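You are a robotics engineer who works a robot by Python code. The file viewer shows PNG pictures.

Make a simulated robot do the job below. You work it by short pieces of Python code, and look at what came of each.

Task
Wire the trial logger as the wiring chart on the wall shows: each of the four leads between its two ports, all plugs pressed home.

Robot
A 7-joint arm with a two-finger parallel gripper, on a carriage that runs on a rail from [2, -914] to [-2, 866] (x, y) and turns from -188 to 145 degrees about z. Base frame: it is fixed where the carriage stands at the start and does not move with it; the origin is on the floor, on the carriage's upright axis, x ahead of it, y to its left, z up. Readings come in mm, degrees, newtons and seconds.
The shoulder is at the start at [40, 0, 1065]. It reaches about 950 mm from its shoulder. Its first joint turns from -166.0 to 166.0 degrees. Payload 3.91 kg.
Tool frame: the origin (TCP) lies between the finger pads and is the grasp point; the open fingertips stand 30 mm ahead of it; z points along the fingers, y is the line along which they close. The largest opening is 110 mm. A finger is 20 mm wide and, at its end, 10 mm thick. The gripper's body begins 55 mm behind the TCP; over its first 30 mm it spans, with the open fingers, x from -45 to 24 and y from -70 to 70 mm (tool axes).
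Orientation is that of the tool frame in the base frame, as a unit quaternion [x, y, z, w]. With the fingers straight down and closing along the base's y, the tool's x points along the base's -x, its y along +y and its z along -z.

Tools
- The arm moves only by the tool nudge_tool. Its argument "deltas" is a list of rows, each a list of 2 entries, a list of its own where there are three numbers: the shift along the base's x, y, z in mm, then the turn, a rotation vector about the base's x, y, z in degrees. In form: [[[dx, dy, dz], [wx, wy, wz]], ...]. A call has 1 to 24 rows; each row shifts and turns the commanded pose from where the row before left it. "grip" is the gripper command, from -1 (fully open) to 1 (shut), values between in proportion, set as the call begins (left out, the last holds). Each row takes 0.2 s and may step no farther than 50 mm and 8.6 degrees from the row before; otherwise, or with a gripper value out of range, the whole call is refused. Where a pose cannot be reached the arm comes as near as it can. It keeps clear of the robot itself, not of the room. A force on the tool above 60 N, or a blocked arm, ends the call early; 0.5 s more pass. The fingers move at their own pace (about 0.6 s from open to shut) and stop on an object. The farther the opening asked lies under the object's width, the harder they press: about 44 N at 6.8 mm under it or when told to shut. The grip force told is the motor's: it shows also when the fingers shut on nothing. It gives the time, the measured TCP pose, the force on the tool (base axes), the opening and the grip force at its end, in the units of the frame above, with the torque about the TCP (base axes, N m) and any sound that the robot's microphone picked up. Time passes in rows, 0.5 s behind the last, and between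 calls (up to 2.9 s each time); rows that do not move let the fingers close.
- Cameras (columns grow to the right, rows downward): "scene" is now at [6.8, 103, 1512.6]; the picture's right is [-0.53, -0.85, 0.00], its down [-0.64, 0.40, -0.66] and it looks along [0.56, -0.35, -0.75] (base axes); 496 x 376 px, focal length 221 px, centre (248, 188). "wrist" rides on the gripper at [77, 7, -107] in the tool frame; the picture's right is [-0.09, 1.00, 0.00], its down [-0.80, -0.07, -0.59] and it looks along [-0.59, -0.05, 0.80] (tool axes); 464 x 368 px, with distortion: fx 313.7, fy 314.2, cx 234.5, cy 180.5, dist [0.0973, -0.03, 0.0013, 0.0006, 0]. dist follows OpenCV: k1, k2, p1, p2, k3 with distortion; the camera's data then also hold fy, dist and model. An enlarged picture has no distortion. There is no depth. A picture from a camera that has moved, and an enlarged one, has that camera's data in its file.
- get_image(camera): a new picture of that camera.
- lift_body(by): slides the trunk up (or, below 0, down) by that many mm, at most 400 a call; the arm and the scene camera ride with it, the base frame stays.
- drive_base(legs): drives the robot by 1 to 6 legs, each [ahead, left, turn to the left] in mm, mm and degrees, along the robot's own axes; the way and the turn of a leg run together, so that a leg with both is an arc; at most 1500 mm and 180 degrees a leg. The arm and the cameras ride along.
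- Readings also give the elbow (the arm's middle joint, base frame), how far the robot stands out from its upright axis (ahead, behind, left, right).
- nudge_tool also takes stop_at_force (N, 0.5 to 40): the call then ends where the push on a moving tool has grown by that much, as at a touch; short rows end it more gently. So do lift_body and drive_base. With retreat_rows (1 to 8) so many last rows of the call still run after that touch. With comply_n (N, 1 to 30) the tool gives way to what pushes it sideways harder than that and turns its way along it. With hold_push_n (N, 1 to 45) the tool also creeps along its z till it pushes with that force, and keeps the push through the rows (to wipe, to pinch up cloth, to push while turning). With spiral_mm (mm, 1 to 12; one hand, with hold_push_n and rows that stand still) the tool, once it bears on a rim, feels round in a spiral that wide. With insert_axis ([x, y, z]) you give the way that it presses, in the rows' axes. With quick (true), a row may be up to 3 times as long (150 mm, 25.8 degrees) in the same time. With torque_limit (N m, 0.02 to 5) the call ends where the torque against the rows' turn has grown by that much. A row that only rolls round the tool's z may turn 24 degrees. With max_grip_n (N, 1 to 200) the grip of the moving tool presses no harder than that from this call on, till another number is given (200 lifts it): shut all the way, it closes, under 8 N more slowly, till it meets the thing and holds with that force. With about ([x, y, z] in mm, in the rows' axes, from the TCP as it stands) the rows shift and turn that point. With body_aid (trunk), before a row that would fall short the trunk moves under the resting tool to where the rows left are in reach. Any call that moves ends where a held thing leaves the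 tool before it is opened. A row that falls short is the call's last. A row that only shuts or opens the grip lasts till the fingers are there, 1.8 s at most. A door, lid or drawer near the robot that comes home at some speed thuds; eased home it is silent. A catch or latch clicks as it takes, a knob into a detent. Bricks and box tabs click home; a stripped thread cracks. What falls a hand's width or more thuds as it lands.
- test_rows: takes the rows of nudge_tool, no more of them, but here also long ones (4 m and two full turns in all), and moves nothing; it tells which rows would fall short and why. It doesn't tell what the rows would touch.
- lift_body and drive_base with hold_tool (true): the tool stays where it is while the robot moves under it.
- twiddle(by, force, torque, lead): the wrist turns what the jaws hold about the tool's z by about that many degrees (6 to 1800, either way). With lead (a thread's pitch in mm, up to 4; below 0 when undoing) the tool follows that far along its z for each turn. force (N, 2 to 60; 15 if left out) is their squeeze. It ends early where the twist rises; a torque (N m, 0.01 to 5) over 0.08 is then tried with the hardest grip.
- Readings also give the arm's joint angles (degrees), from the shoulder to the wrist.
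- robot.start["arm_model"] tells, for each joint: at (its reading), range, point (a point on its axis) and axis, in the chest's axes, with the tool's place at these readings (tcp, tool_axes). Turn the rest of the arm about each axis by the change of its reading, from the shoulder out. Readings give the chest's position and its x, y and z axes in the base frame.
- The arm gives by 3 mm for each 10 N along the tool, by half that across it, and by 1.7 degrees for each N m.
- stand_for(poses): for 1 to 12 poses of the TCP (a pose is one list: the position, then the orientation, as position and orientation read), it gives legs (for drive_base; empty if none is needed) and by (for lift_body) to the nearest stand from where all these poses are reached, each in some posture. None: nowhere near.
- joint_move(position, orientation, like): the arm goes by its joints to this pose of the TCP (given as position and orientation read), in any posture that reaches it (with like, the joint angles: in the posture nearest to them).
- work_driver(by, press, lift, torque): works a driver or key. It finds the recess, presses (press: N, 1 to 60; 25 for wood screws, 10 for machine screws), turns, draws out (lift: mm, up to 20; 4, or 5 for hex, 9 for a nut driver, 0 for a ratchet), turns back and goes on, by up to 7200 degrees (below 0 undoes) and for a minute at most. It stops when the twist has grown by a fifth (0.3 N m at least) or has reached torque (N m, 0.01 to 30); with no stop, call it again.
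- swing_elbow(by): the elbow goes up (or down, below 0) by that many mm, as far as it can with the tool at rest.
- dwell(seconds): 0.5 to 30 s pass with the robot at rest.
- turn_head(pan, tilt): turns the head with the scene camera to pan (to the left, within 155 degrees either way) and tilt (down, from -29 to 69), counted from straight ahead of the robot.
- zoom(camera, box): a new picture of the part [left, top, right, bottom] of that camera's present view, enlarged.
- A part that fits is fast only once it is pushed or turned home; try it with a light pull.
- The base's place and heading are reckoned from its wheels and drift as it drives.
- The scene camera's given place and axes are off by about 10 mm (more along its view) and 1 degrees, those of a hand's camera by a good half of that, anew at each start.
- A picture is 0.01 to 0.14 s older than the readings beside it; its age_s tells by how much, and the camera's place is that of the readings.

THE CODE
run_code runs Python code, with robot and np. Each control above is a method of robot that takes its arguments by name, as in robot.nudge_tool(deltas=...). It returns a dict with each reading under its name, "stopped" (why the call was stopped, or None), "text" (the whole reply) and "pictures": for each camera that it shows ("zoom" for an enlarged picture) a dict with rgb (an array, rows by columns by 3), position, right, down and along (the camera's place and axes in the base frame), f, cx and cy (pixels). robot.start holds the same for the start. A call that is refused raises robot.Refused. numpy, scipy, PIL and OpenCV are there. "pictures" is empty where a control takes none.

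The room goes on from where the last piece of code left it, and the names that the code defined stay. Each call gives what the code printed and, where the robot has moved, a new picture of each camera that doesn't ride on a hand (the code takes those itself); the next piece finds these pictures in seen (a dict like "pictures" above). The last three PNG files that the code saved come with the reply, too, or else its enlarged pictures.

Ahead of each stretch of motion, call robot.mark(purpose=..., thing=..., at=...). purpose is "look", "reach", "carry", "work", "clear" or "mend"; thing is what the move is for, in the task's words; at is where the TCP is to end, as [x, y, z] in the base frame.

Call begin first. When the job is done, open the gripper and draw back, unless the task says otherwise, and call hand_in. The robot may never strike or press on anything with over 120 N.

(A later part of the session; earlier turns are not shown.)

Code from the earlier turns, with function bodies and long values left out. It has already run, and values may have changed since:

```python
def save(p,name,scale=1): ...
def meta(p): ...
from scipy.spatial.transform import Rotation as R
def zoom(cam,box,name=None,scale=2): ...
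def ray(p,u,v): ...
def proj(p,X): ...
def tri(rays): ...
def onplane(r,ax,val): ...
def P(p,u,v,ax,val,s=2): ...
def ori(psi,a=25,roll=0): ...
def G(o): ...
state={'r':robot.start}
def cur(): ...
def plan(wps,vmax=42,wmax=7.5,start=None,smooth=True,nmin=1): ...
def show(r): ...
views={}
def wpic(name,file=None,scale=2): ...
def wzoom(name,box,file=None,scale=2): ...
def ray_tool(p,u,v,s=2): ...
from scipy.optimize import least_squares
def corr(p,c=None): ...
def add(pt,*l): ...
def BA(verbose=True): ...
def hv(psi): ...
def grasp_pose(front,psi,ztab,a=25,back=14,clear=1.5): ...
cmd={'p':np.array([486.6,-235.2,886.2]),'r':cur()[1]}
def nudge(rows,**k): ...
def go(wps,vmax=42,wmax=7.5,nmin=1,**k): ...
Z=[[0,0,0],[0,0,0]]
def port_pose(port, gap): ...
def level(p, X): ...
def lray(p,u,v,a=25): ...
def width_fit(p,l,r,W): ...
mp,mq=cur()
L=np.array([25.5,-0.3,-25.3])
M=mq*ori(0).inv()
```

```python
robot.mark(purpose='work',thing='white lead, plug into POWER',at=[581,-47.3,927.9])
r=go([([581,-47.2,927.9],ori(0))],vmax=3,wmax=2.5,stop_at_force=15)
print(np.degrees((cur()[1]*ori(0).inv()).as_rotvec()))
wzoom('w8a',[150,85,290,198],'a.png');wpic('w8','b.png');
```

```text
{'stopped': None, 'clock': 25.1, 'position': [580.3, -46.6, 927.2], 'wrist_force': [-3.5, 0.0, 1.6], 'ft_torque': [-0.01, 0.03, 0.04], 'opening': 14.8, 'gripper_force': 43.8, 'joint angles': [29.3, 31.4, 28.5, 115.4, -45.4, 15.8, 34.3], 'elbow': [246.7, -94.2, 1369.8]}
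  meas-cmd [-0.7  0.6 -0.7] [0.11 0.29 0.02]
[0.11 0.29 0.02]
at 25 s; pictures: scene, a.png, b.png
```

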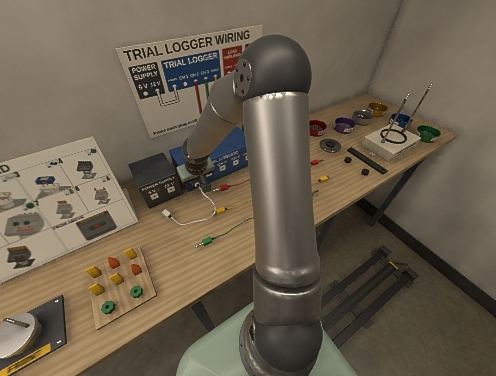

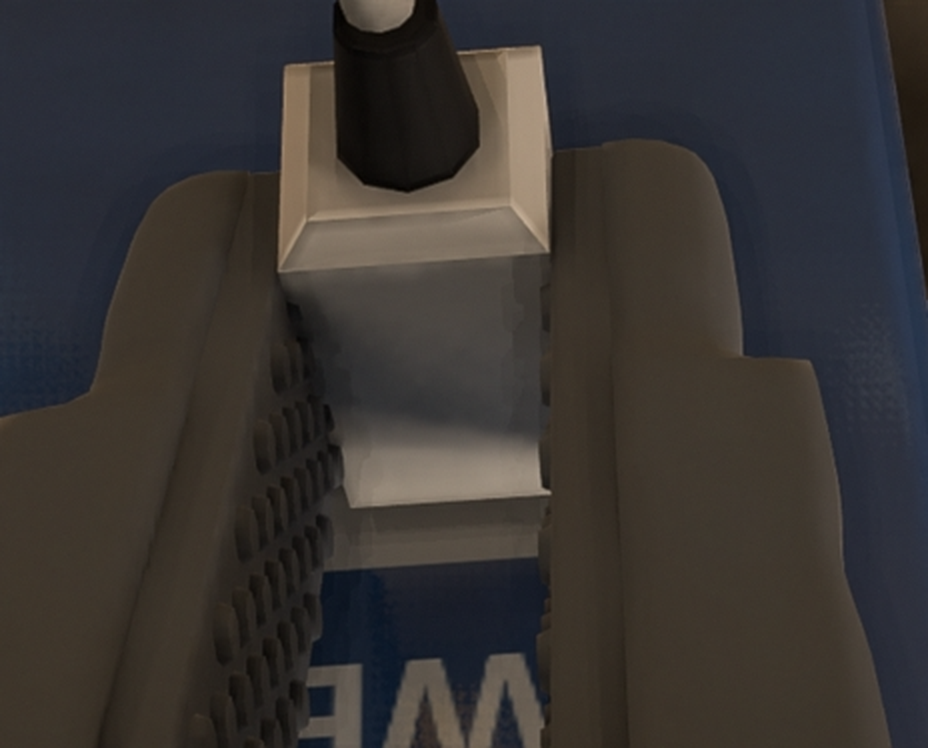

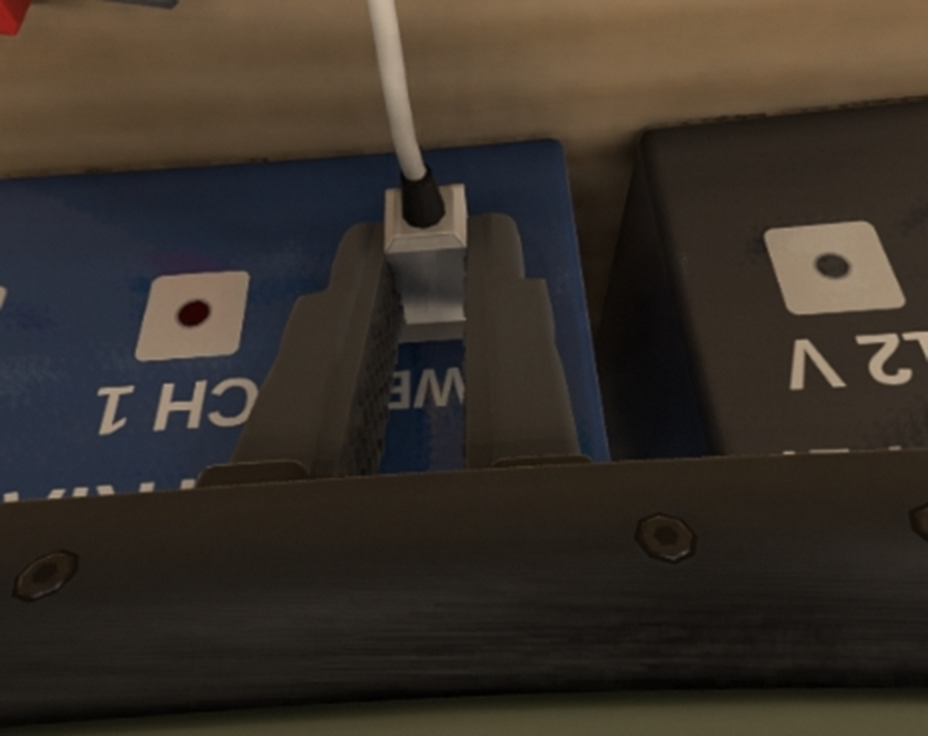

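```python
r=nudge([[[-0.8,0,0],[0,0,0]],[[-0.8,0,0],[0,0,0]],Z,Z],stop_at_force=9)
wzoom('w9a',[150,85,290,198],'a.png');
```

```text
{'stopped': None, 'clock': 26.0, 'position': [580.2, -46.6, 927.1], 'wrist_force': [4.2, 0.5, 0.0], 'ft_torque': [0.01, -0.07, 0.04], 'opening': 14.8, 'gripper_force': 43.7, 'joint angles': [29.2, 31.2, 28.4, 115.7, -45.5, 15.5, 34.4], 'elbow': [246.0, -91.3, 1372.8]}
  | mean force: [3.05, 0.55, -0.45]
  meas-cmd [ 0.8  0.6 -0.8] [ 0.14  0.04 -0.09]
at 26 s; pictures: scene, a.png
```

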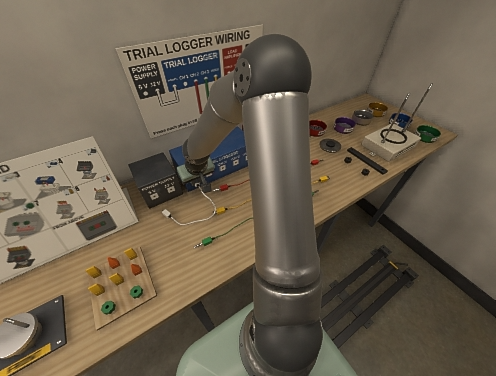

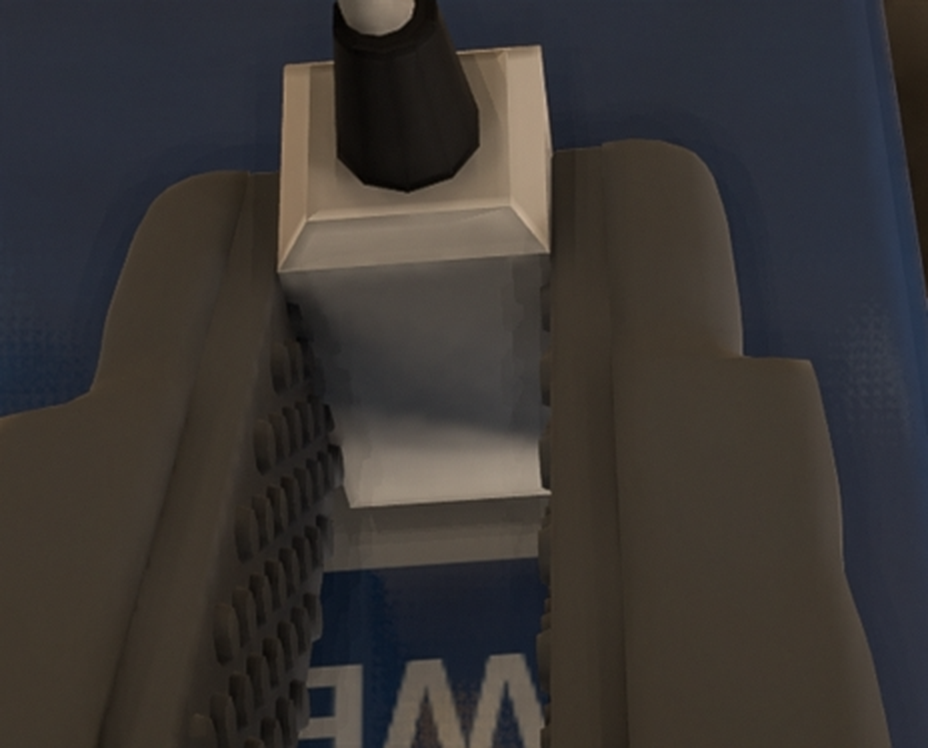

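```python
wpic('w9')
views['s5']=zoom('scene',[150,190,232,252],'a.png')
views['s5b']=zoom('scene',[152,202,185,227],'b.png')
```

```text
at 26 s; pictures: a.png, b.png
```

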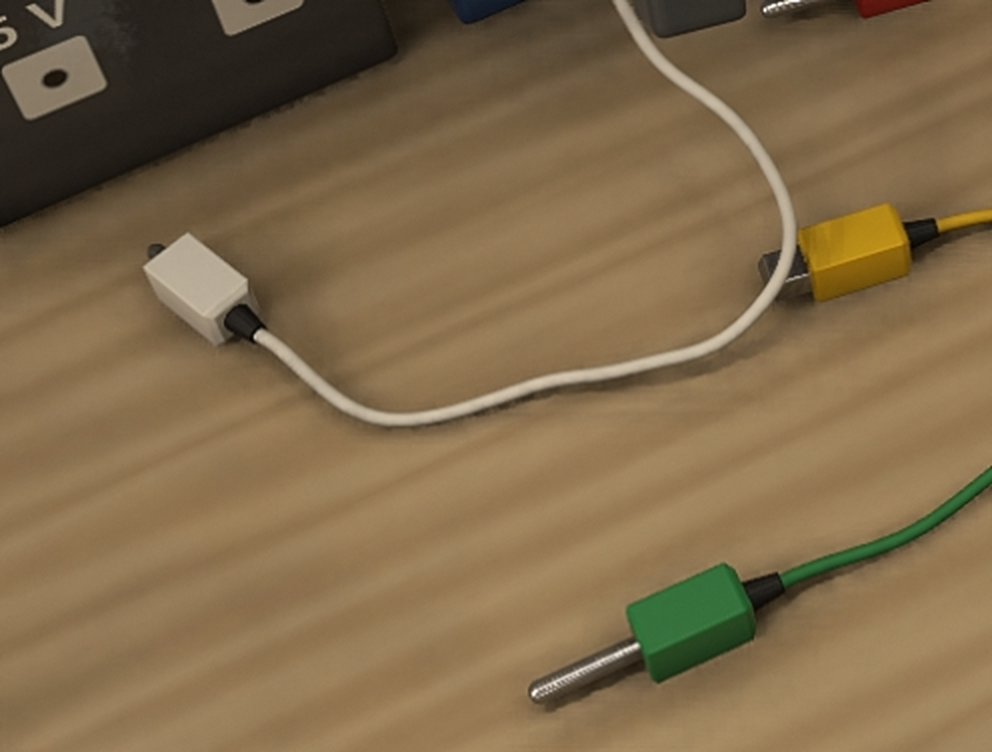

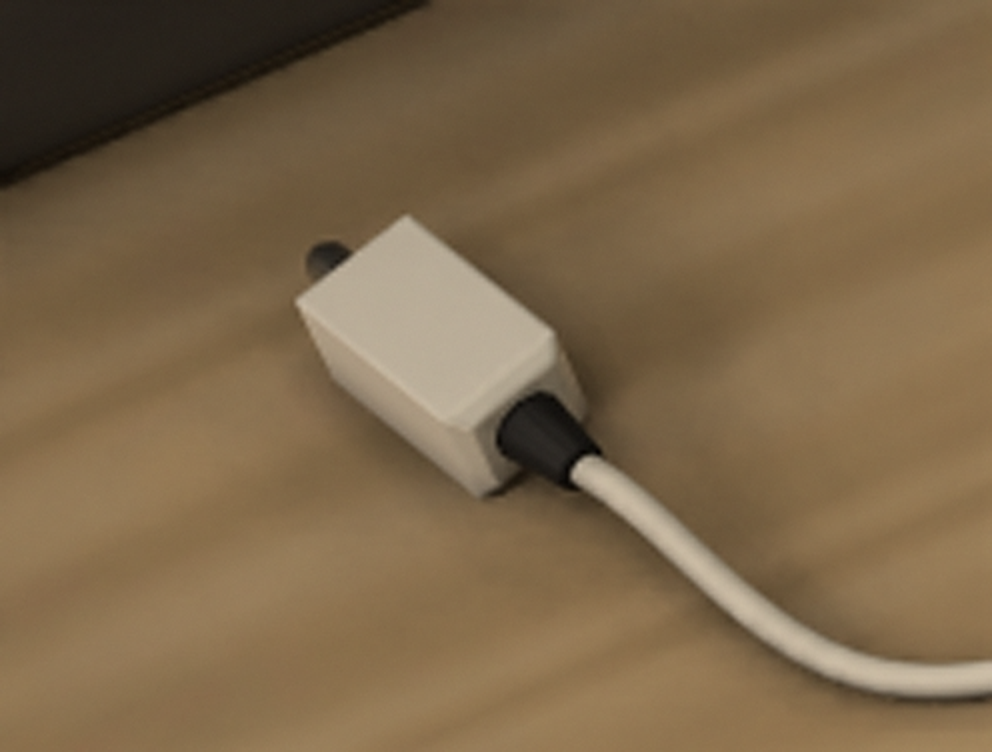

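```python
def W3(n,u,v,z,ax=2): return onplane(ray(corr(views[n]),u/2-.25,v/2-.25),ax,z)
def plug_top(n,f1,f2,r1,r2,z=865.5):
    a,b,c,d=[W3(n,*q,z) for q in (f1,f2,r1,r2)]
    f,rr=(a+b)/2,(c+d)/2;psi=np.degrees(np.arctan2(*(f-rr)[[1,0]]))
    print('front',f,'psi %.1f len %.1f widths %.1f %.1f'%(psi,np.linalg.norm(f-rr),np.linalg.norm(a-b),np.linalg.norm(c-d)));return f,psi
f,psi=plug_top('s5b',(296,301),(408,215),(447,421),(555,331))
print('box top',W3('s1',100,340,604.5,0),W3('s1',552,162,604.5,0),W3('s2',27,436,604.5,0),W3('s3',301,431,604.5,0),W3('s3',640,297,604.5,0))
def clearance(p,r):
    C=np.array([[x,y,z] for x in np.linspace(-45,24,8) for y in np.linspace(-70,70,8) for z in np.linspace(-55,-110,8)]);X=p+r.apply(C)
    d=np.hypot(np.maximum(604-X[:,0],0),np.maximum(X[:,2]-963,0));pen=np.minimum(X[:,0]-604,963-X[:,2]).max()
    return -pen if pen>0 else d.min()
gp,gr=grasp_pose(f,psi,850);print(gp,clearance(gp,gr))
```

```text
front [558.06  94.52 865.5 ] psi 19.5 len 27.3 widths 15.9 15.8
box top [604.5  134.68 964.87] [604.5    8.48 965.31] [604.5  -15.27 964.3 ] [ 604.5  -344.    964.41] [ 604.5  -488.69  965.01]
[532.91  85.63 882.92] 31.21993533762611
at 26 s; pictures: none, as the robot has not moved
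```

```python
robot.mark(purpose='clear',thing='white lead, plug in POWER',at=[568,-47,955])
r=nudge([Z],grip=G(40))
robot.mark(purpose='reach',thing='white lead, left plug',at=gp.tolist())
pre=gp-12*hv(psi)+[0,0,38]
r=go([([567,-47,957],ori(0)),([535,30,950],ori(12)),(pre,gr)],vmax=32)
wpic('w10','a.png');wzoom('w10a',[140,40,280,153],'b.png');views['s6']=zoom('scene',[155,150,237,212],'c.png');
```

```text
{'stopped': None, 'clock': 26.6, 'position': [578.0, -47.9, 927.1], 'wrist_force': [0.1, -0.6, -0.2], 'ft_torque': [0.03, -0.01, -0.03], 'opening': 39.6, 'gripper_force': 0.1, 'joint angles': [29.3, 31.1, 28.3, 115.9, -45.5, 15.3, 34.5], 'elbow': [244.6, -91.7, 1372.9]}
  | mean force: [1.04, 0.09, -0.37]
  meas-cmd [-1.4 -0.7 -0.8] [ 0.14  0.04 -0.09]
{'stopped': None, 'clock': 28.5, 'position': [522.5, 80.1, 918.1], 'wrist_force': [0.2, -0.1, 0.0], 'ft_torque': [0.0, -0.03, -0.03], 'opening': 39.6, 'gripper_force': 0.1, 'joint angles': [17.1, 26.8, 28.5, 125.6, -48.7, 9.1, 33.3], 'elbow': [238.1, -44.0, 1387.1]}
  meas-cmd [ 0.9  -1.53 -2.82] [-0.11  0.12  0.09]
at 28 s; pictures: scene, a.png, b.png, c.png
```

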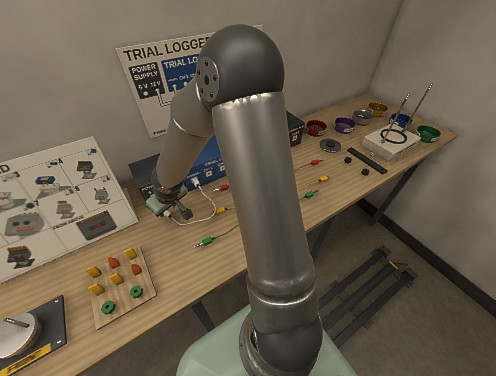

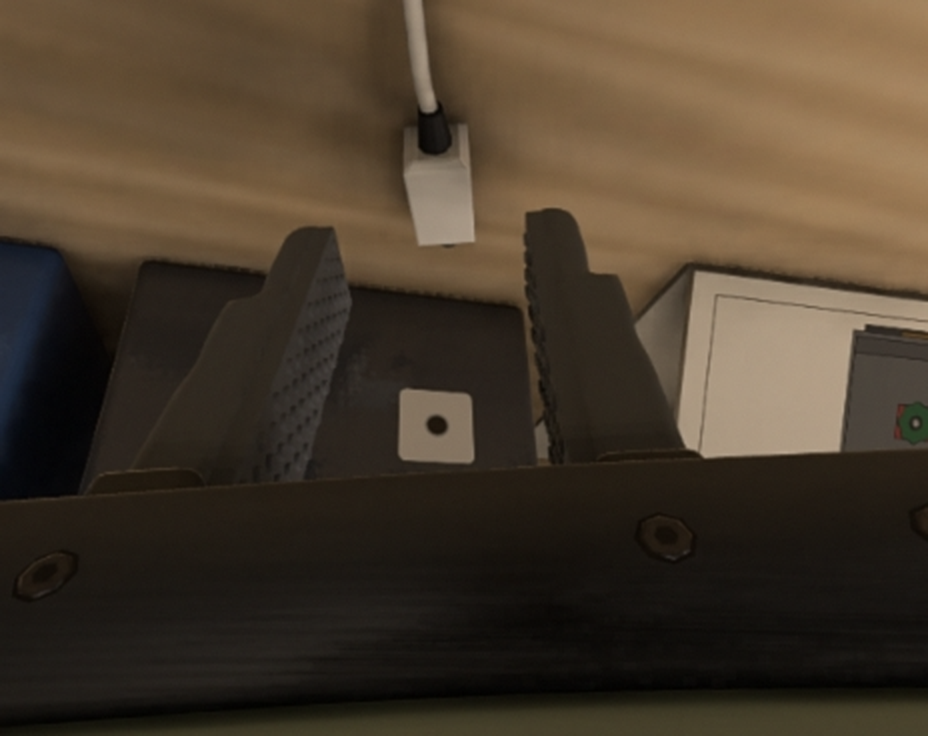

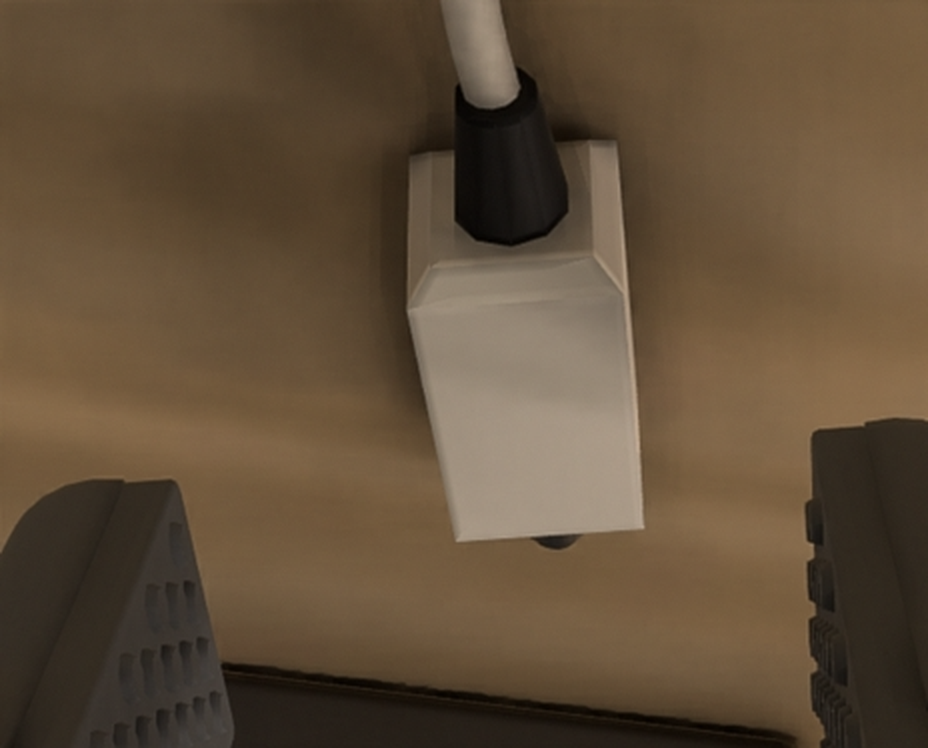

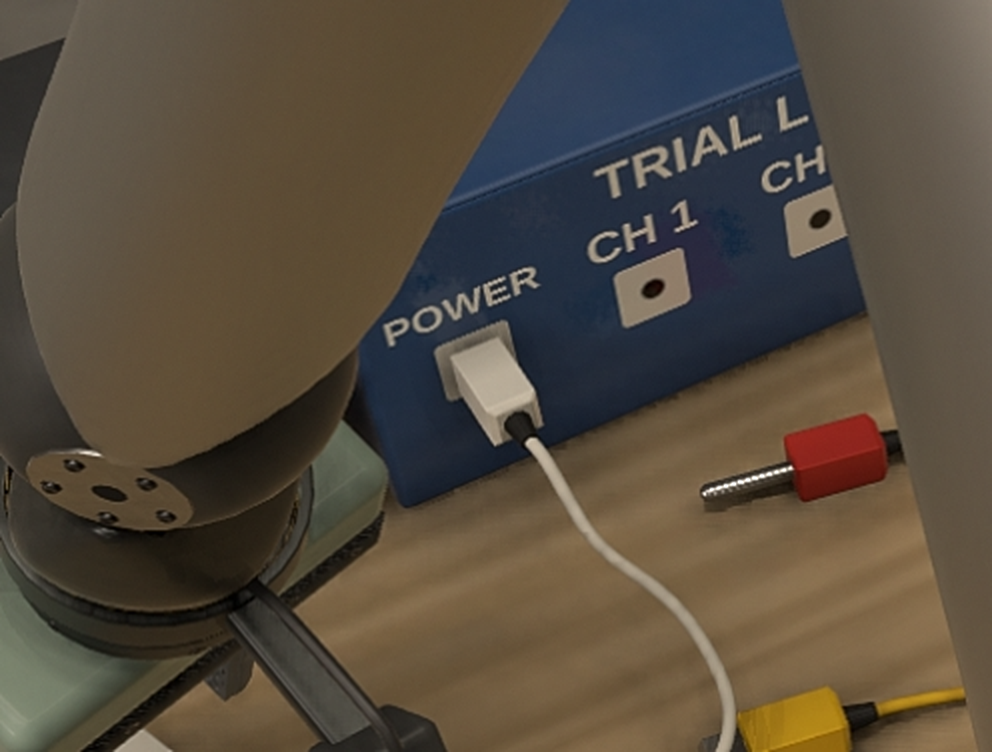

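```python
MOUNT=np.array([78.5,6.2,-106.4])
def sync(n):
    # best estimate of the resting TCP from reading and picture; make the picture agree with it and take it as the commanded pose
    p=views[n];t2=p['position']-p['rot'].apply(MOUNT);t=(p['tcp']+t2)/2
    print('tcp read',p['tcp'],'from picture',t2,'cmd',cmd['p'])
    p['position']=t+p['rot'].apply(MOUNT);p['tcp']=t;cmd['p']=t.copy();cmd['r']=p['rot']
sync('w10a')
f,psi=plug_top('w10a',(457,542),(645,528),(407,310),(626,291),865.3)
gp,gr=grasp_pose(f,psi,850,back=14);print(gp)
```

```text
tcp read [522.5  80.1 918.1] from picture [521.54  81.52 918.44] cmd [521.6   81.63 920.92]
front [558.37  94.43 865.3 ] psi 18.9 len 27.0 widths 16.0 16.2
[533.12  85.8  882.92]
at 28 s; pictures: none, as the robot has not moved
```

```python
gp[2]=883.1
r=go([(gp+[0,0,16]-2*hv(psi),gr),(gp,gr)],vmax=12,stop_at_force=5)
if not r['stopped']:
    r=nudge([Z],grip=1)
wpic('w11','a.png');wzoom('w11a',[150,85,290,198],'b.png');
```

```text
{'stopped': None, 'clock': 30.5, 'position': [531.6, 85.6, 883.8], 'wrist_force': [-0.6, 0.4, 0.0], 'ft_torque': [-0.03, -0.03, 0.01], 'opening': 39.6, 'gripper_force': 0.0, 'joint angles': [5.0, 30.8, 15.2, 123.9, -51.7, 3.1, 38.6], 'elbow': [266.1, -9.3, 1373.7]}
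  meas-cmd [-1.52 -0.2   0.7 ] [-0.01  0.28  0.13]
{'stopped': None, 'clock': 31.1, 'position': [531.9, 85.5, 884.0], 'wrist_force': [0.7, 0.3, 1.4], 'ft_torque': [-0.01, -0.01, -0.03], 'opening': 14.8, 'gripper_force': 43.3, 'joint angles': [4.6, 30.6, 14.8, 123.9, -51.4, 3.2, 38.9], 'elbow': [265.4, -7.0, 1373.5]}
  | mean force: [0.09, 0.32, 0.48]
  meas-cmd [-1.22 -0.3   0.9 ] [ 0.01  0.08 -0.37]
at 31 s; pictures: scene, a.png, b.png
```

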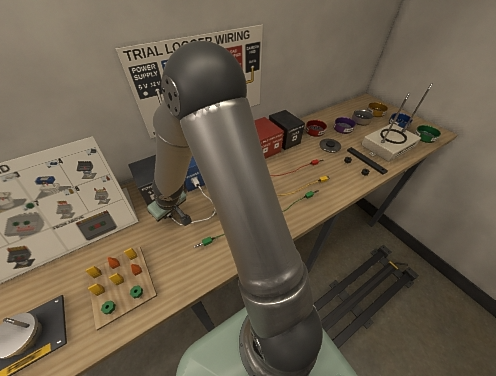

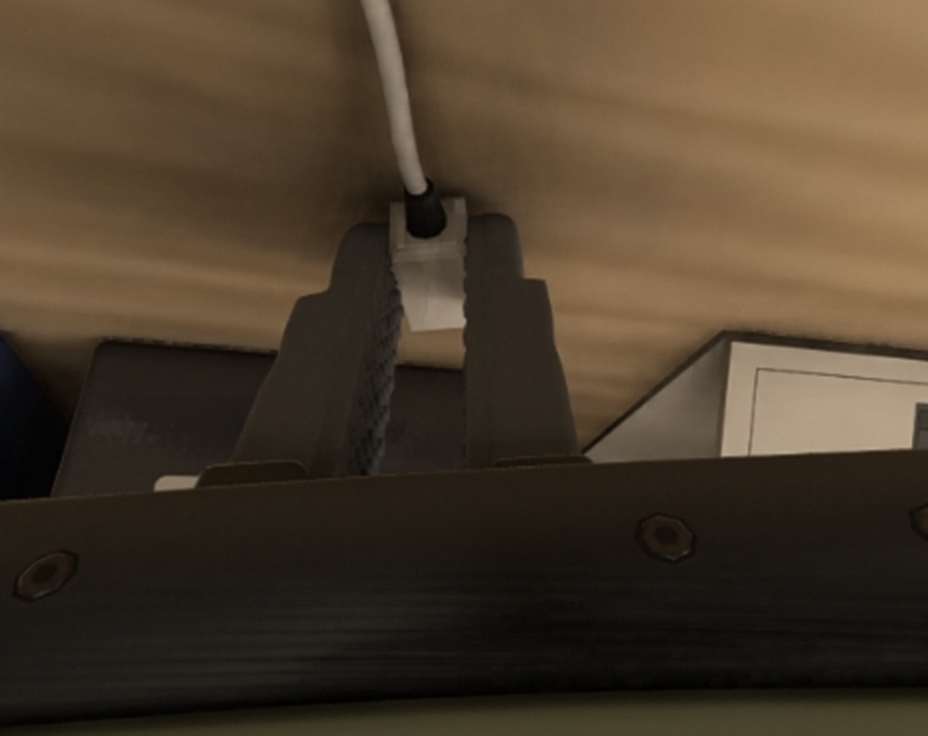

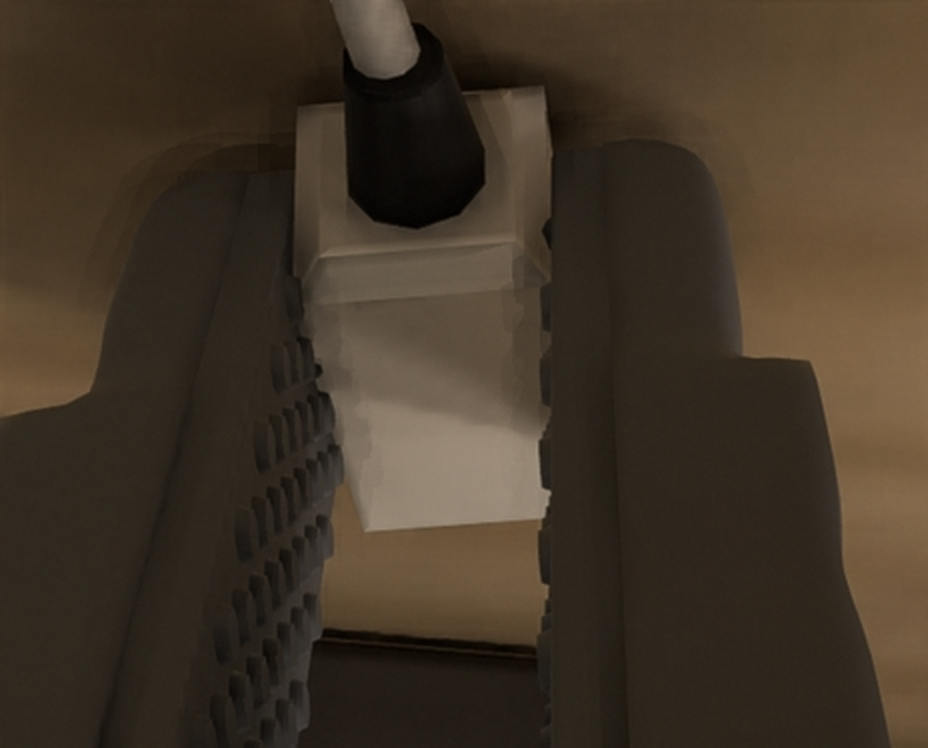

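```python
RM=R.from_rotvec([-27.6,-30.23,91.45],degrees=True).as_matrix()
def handcam(n,a=25):
    p=views[n];q={k:v for k,v in p.items() if k!='rgb'};M=ori(0,a)
    q['position']=M.apply(MOUNT);q['right'],q['down'],q['along']=(M.as_matrix()@RM).T
    return corr(q)
def fit_held(n,c,W=16.2,H=16.2,Lt=27.1,a=25,pitch_sd=1.0):
    q=handcam(n,a)
    mod={'trl':[-Lt,-W/2,H/2],'trr':[-Lt,W/2,H/2],'brl':[-Lt,-W/2,-H/2],'brr':[-Lt,W/2,-H/2],'tfl':[0,-W/2,H/2],'tfr':[0,W/2,H/2]}
    def res(x):
        Rr=R.from_rotvec(x[3:6],degrees=True);o=[]
        for k,uv in c.items(): o+=list((proj(q,x[:3]+Rr.apply(mod[k]))*2+.5-uv)/1.0)
        return np.r_[o,x[3]/0.5,x[4]/pitch_sd,x[5]/0.5]
    s=least_squares(res,[24,0,-25,0,0,0]);print(n,'top-front-edge axis point',s.x[:3],'rot',s.x[3:],'rms',np.sqrt(np.mean(s.fun**2)).round(2));return s.x
h1=fit_held('w4a',{'trl':(279,272),'trr':(552,252),'brl':(285,66),'brr':(542,46),'tfl':(350,507)})
h2=fit_held('w11a',{'brl':(298,106),'brr':(545,86),'tfl':(366,531)})
# ports in the hand's level frame while plug 1 was home
def hray(n,u,v,a=25): return ray(handcam(n,a),u/2-.25,v/2-.25)
def two_ports(n,uv1,uv2,D):
    from scipy.optimize import brentq
    r1,r2=hray(n,*uv1),hray(n,*uv2);x=brentq(lambda x:np.linalg.norm(onplane(r1,0,x)-onplane(r2,0,x))-D,0,200)
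    return onplane(r1,0,x),onplane(r2,0,x)
print(two_ports('w8',(193,313),(833,266),150.4))
print(two_ports('w5',(220,340),(819,294),150.4))
```

```text
w4a top-front-edge axis point [ 24.49  -0.34 -25.77] rot [-0.21  0.29 -0.54] rms 0.49
w11a top-front-edge axis point [ 29.21  -0.01 -26.65] rot [-0.03  0.05  0.48] rms 0.52
(array([ 24.94, -60.66, -25.26]), array([ 24.94,  89.74, -25.22]))
(array([ 36.56, -59.01, -24.26]), array([ 36.56,  91.39, -25.28]))
at 31 s; pictures: none, as the robot has not moved
```

```python
BIAS=np.array([0.45,-0.15,0.5])
hold={'fwd':h2[0]+BIAS[0],'down':-(h2[2]+BIAS[2])}
sync('w11a')
robot.mark(purpose='carry',thing='white lead, left plug to 12 V',at=port_pose('12V',0).tolist())
tp=port_pose('12V',22)
r=go([(cmd['p']+[-2,-2,22],ori(17)),([540,52,926],ori(3)),(tp,ori(0))],vmax=20)
wpic('w12','a.png');wzoom('w12a',[150,85,290,198],'b.png');
```

```text
tcp read [531.9  85.5 884. ] from picture [532.38  85.89 885.19] cmd [533.12  85.8  883.1 ]
{'stopped': None, 'clock': 32.8, 'position': [552.7, 41.9, 929.9], 'wrist_force': [-0.9, -0.6, 0.2], 'ft_torque': [0.03, -0.01, 0.0], 'opening': 14.8, 'gripper_force': 44.3, 'joint angles': [9.0, 26.2, 17.0, 121.0, -46.4, 12.8, 48.4], 'elbow': [236.0, -18.0, 1388.9]}
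  meas-cmd [ 0.44 -0.18  1.75] [0.22 0.18 0.05]
at 33 s; pictures: scene, a.png, b.png
```

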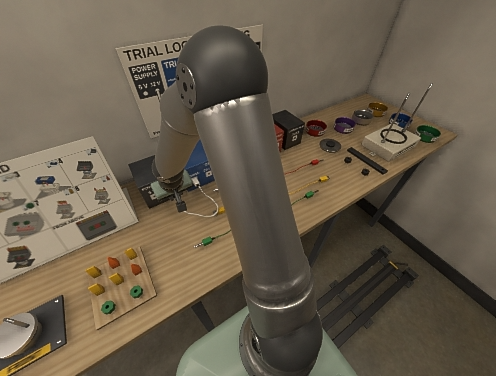

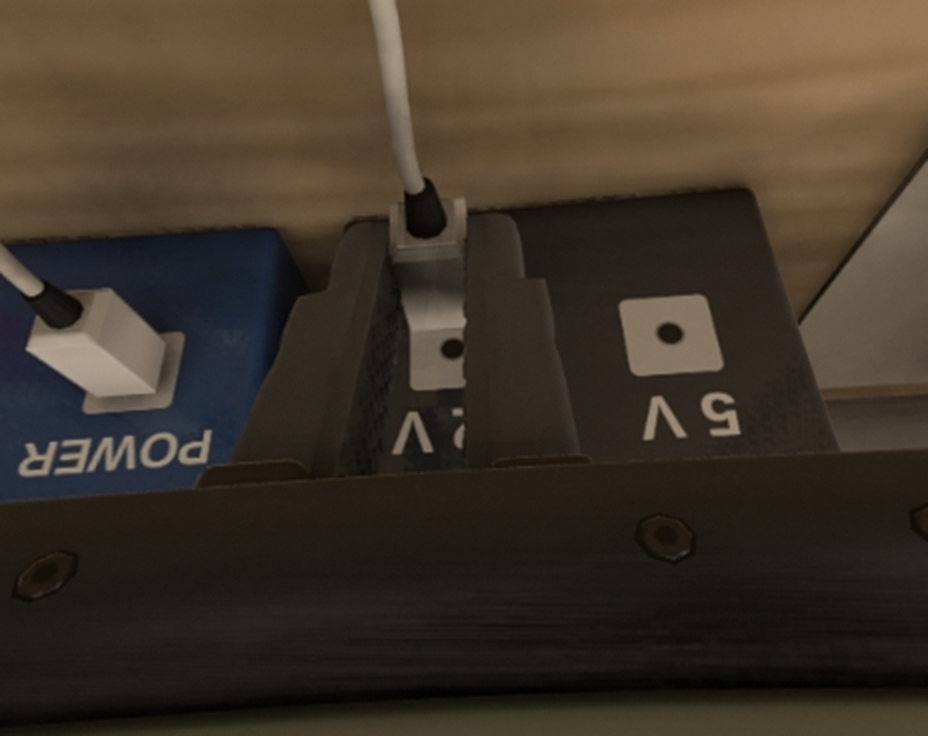

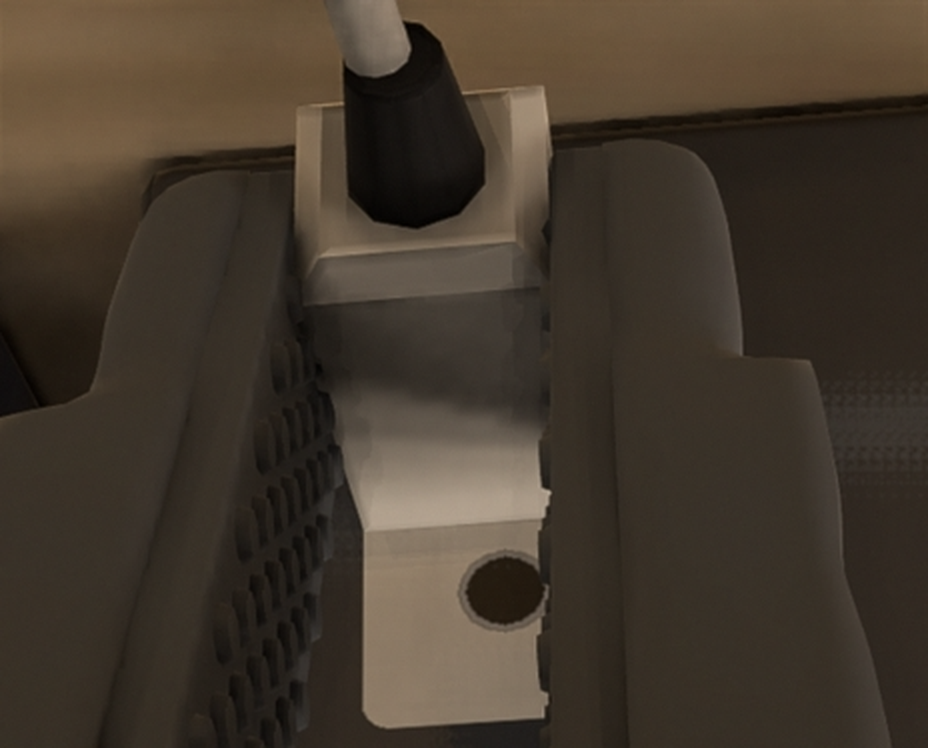

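```python
from scipy.optimize import brentq
sync('w12a')
r1,r2=hray('w12a',504,590),hray('w12',670,333)
x=brentq(lambda x:np.linalg.norm(onplane(r1,0,x)-onplane(r2,0,x))-60.15,0,200);print(onplane(r1,0,x),onplane(r2,0,x))
print(onplane(r1,0,604.7-cmd['p'][0]),'plug',h2[:3]+BIAS)
```

```text
tcp read [552.7  41.9 929.9] from picture [552.82  43.15 929.46] cmd [552.26  42.08 928.15]
[ 53.42  -0.18 -26.39] [ 53.42  59.96 -26.78]
[ 51.94  -0.05 -25.55] plug [ 29.66  -0.16 -26.15]
at 33 s; pictures: none, as the robot has not moved
```

```python
def X(d,y=0,z=0): return [[d,y,z],[0,0,0]]
robot.mark(purpose='work',thing='white lead, plug into 12 V',at=port_pose('12V',0).tolist())
r=nudge([X(4,0.05,0.1),X(4,0,0.1),X(3)]+[X(2)]*5+[X(1.5)]*4,stop_at_force=20)
wpic('w13','a.png');
```

```text
{'stopped': None, 'clock': 35.6, 'position': [576.0, 42.5, 930.2], 'wrist_force': [-10.8, -1.2, 1.6], 'ft_torque': [-0.04, 0.17, -0.09], 'opening': 14.8, 'gripper_force': 44.8, 'joint angles': [10.8, 29.2, 19.6, 115.9, -44.4, 16.1, 45.3], 'elbow': [256.6, -29.3, 1379.6]}
  | heard: snap
  meas-cmd [-3.76 -0.07  0.32] [-0.2   0.47 -0.16]
at 36 s; pictures: scene, a.png
```

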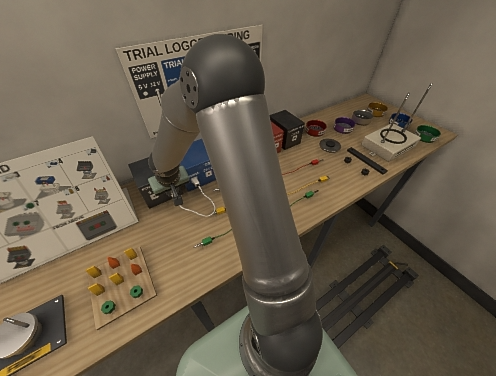

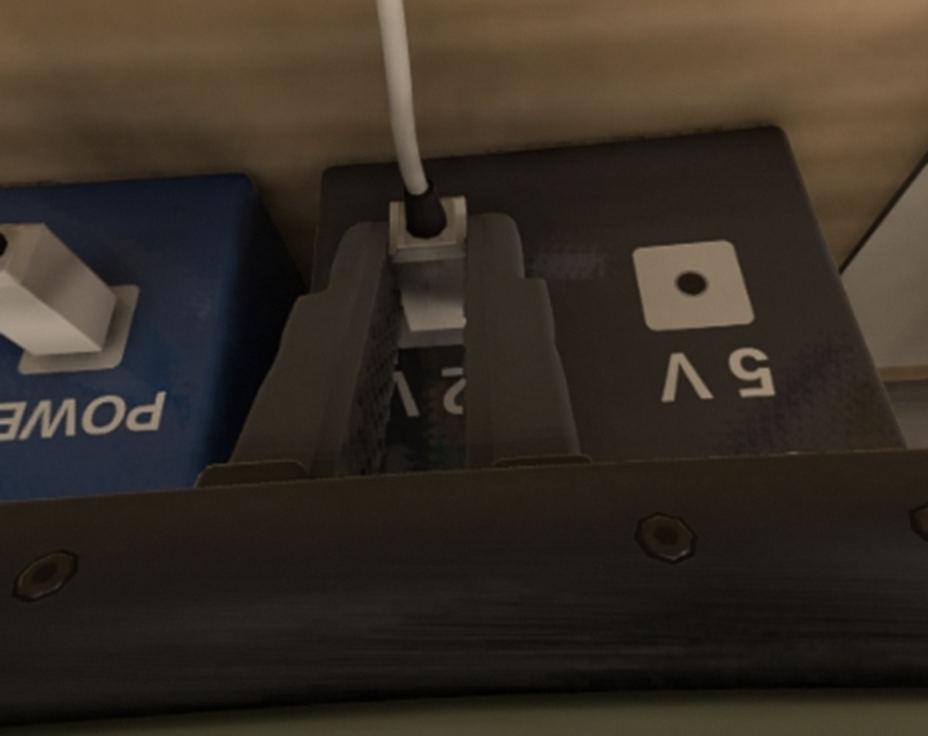

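```python
r=nudge([X(-1.5),X(-1.5),Z,Z])
views['s7']=zoom('scene',[300,150,333,175],'a.png')
```

```text
{'stopped': None, 'clock': 36.5, 'position': [575.9, 42.4, 930.0], 'wrist_force': [-1.7, -2.1, -0.4], 'ft_torque': [-0.03, 0.06, -0.08], 'opening': 14.8, 'gripper_force': 44.0, 'joint angles': [10.3, 29.0, 18.9, 116.3, -44.9, 15.4, 45.8], 'elbow': [254.0, -26.9, 1379.6]}
  | mean force: [-1.73, -0.94, 0.35]
  meas-cmd [-0.86 -0.17  0.12] [-0.25  0.11  0.06]
at 37 s; pictures: scene, a.png
```

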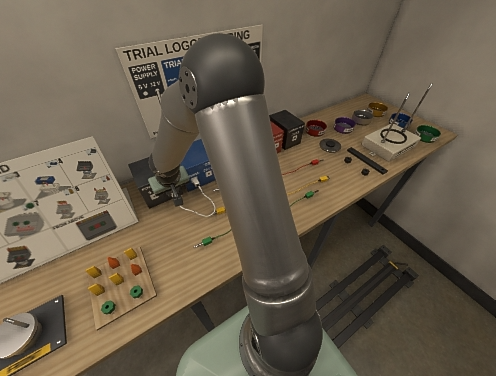

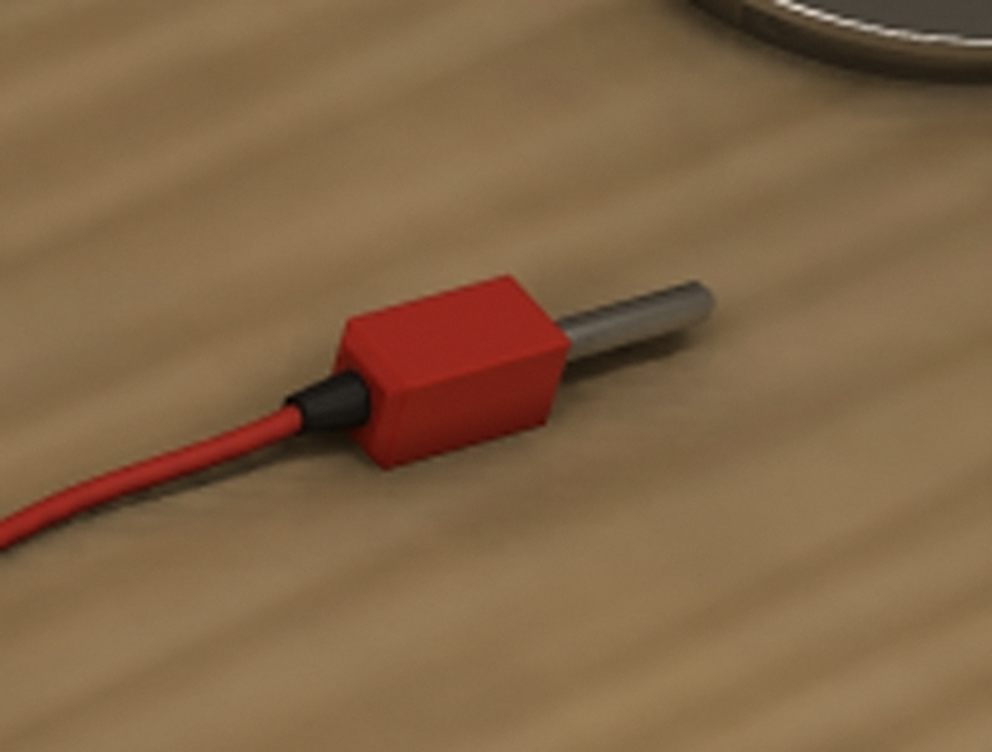

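```python
r=nudge([X(-1.7),Z,Z])
f,psi=plug_top('s7',(511,274),(571,341),(352,320),(404,392))
gp,gr=grasp_pose(f,psi,850,back=12);pre=gp-12*hv(psi)+[0,0,38];print(gp)
wps=[([560,42,960],ori(0)),([500,-150,975],ori(-35)),([472,-470,945],ori(psi+6)),(pre,gr)]
rows=plan(wps,46,7.5,start=(cmd['p'],cmd['r']));print(len(rows),robot.test_rows(deltas=rows)['text'])
if r['wrist_force'][0]>2:
    robot.mark(purpose='clear',thing='white lead, plug in 12 V',at=[560,42,960])
    r=nudge([Z],grip=G(40))
    robot.mark(purpose='reach',thing='red lead, right plug',at=gp.tolist())
    r=go(wps,vmax=46)
    wpic('w14','a.png');wzoom('w14a',[140,40,280,153],'b.png');views['s8']=zoom('scene',[145,165,245,240],'c.png');
```

```text
{'stopped': None, 'clock': 37.2, 'position': [575.8, 42.4, 929.9], 'wrist_force': [2.6, -1.2, -0.8], 'ft_torque': [-0.05, -0.09, -0.09], 'opening': 14.8, 'gripper_force': 43.7, 'joint angles': [10.1, 28.9, 18.6, 116.5, -45.0, 15.0, 46.1], 'elbow': [256.1, -28.6, 1383.2]}
  | mean force: [1.99, -1.68, -0.59]
  meas-cmd [ 0.74 -0.17  0.02] [-0.22  0.   -0.05]
front [ 461.57 -556.04  865.5 ] psi -100.2 len 27.6 widths 15.7 16.2
[ 465.93 -531.75  882.92]
16 every row is in reach
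{'stopped': None, 'clock': 37.8, 'position': [574.2, 43.0, 928.7], 'wrist_force': [-0.5, 0.0, 0.2], 'ft_torque': [-0.02, -0.04, 0.03], 'opening': 39.9, 'gripper_force': 0.0, 'joint angles': [9.9, 28.8, 18.4, 116.6, -45.1, 15.0, 46.2], 'elbow': [250.9, -26.6, 1380.9]}
  | mean force: [0.7, -0.47, -0.01]
  meas-cmd [-0.86  0.43 -1.18] [-0.22 -0.14 -0.05]
{'stopped': None, 'clock': 41.4, 'position': [465.1, -520.6, 917.9], 'wrist_force': [-0.3, 0.5, 0.0], 'ft_torque': [-0.01, 0.0, 0.04], 'opening': 39.9, 'gripper_force': 0.0, 'joint angles': [41.0, 48.6, -5.8, 78.3, -25.0, 41.6, 72.6], 'elbow': [270.8, -205.2, 1289.5]}
  meas-cmd [-2.94 -0.66 -3.02] [-0.15  0.26  0.39]
at 41 s; pictures: scene, a.png, b.png, c.png
```

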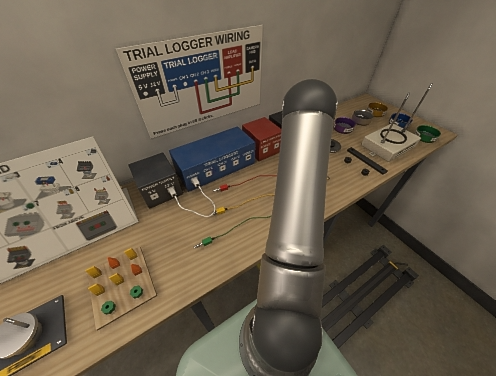

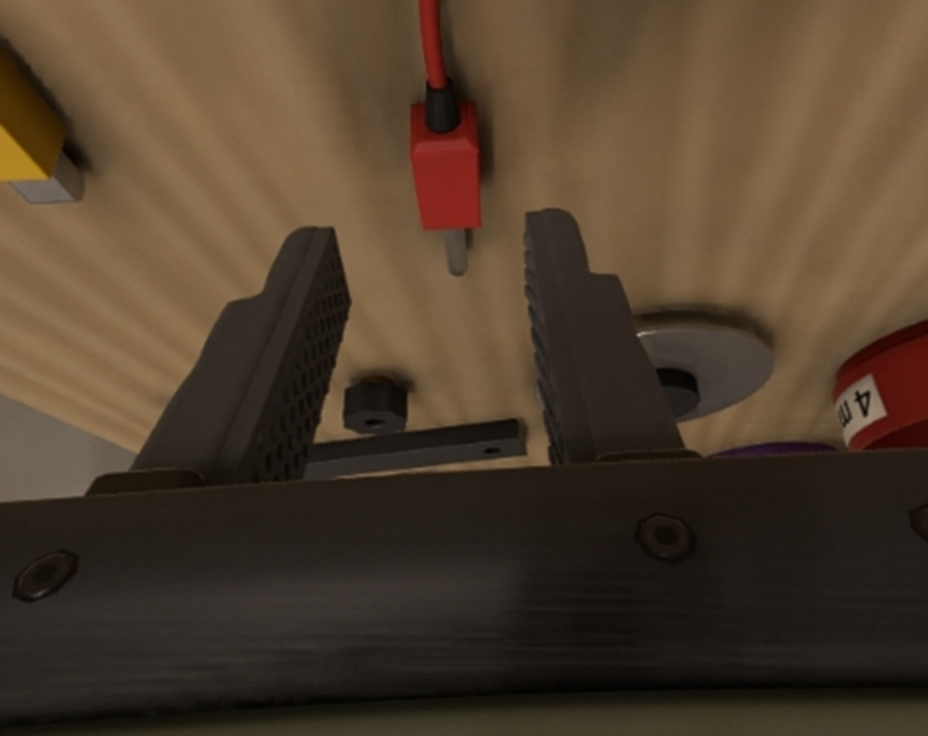

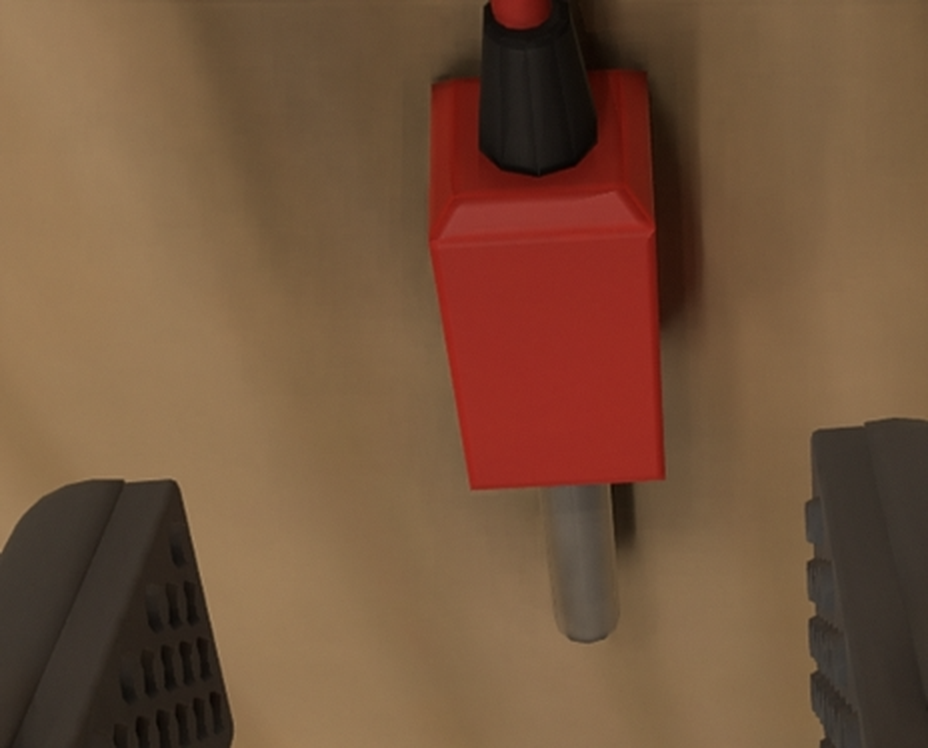

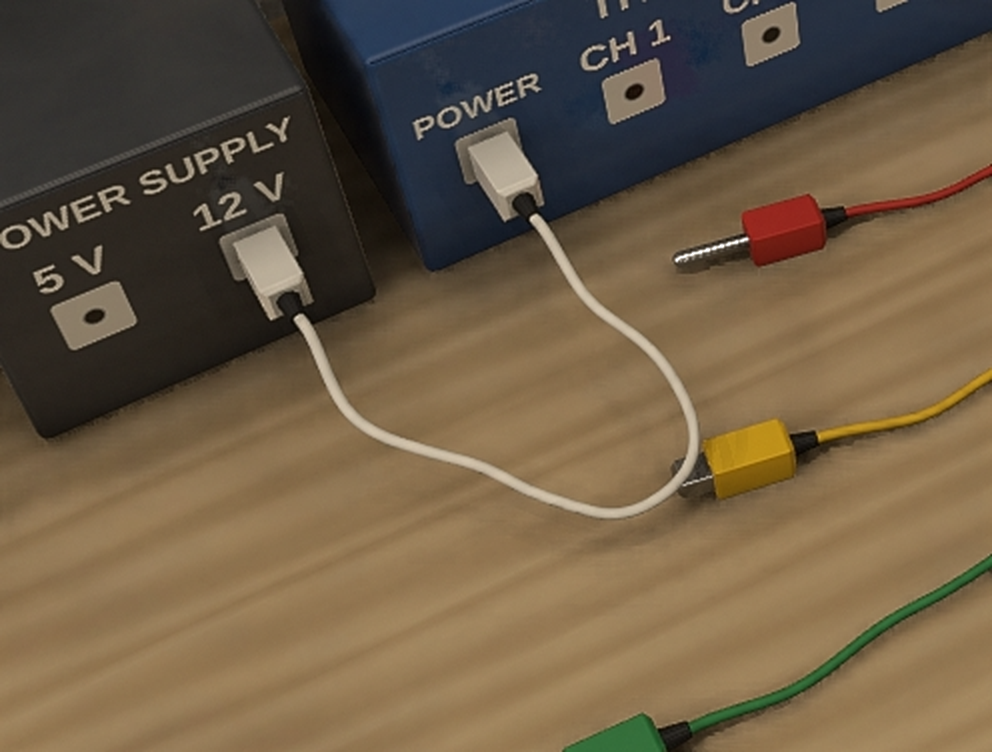

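```python
old=cmd['p'].copy();sync('w14a')
f,psi=plug_top('w14a',(471,490),(666,479),(430,243),(656,230),865.3)
gp,gr=grasp_pose(f,psi,850,back=13);gp[2]=882.6;print(gp)
cmd['p']=cmd['p']+0.3*(old-cmd['p'])
r=go([(gp+[0,0,16]-2*hv(psi),gr),(gp,gr)],vmax=12,stop_at_force=5)
if not r['stopped'] and abs(r['position'][2]-883)<1.8:
    r=nudge([Z],grip=1)
wpic('w15','a.png');wzoom('w15a',[150,85,290,198],'b.png');
```

```text
tcp read [ 465.1 -520.6  917.9] from picture [ 466.29 -523.24  918.76] cmd [ 468.04 -519.94  920.92]
front [ 461.79 -555.09  865.3 ] psi -101.8 len 26.9 widths 16.1 16.1
[ 467.03 -529.95  882.6 ]
{'stopped': None, 'clock': 43.5, 'position': [468.3, -529.3, 882.5], 'wrist_force': [-0.3, 0.1, -0.1], 'ft_torque': [-0.01, -0.01, 0.03], 'opening': 39.9, 'gripper_force': 0.2, 'joint angles': [40.8, 52.9, -6.9, 76.2, -24.2, 39.8, 75.0], 'elbow': [283.9, -216.6, 1264.9]}
  meas-cmd [ 1.27  0.65 -0.1 ] [-0.   -0.33 -0.2 ]
{'stopped': None, 'clock': 44.0, 'position': [468.3, -529.3, 882.5], 'wrist_force': [0.6, -0.4, -0.4], 'ft_torque': [-0.02, -0.01, -0.04], 'opening': 14.6, 'gripper_force': 43.9, 'joint angles': [40.8, 53.0, -6.9, 76.1, -24.2, 39.8, 75.0], 'elbow': [283.9, -216.6, 1264.9]}
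  | mean force: [-0.41, 0.03, -0.02]
  meas-cmd [ 1.27  0.65 -0.1 ] [-0.   -0.33 -0.2 ]
at 44 s; pictures: scene, a.png, b.png
```

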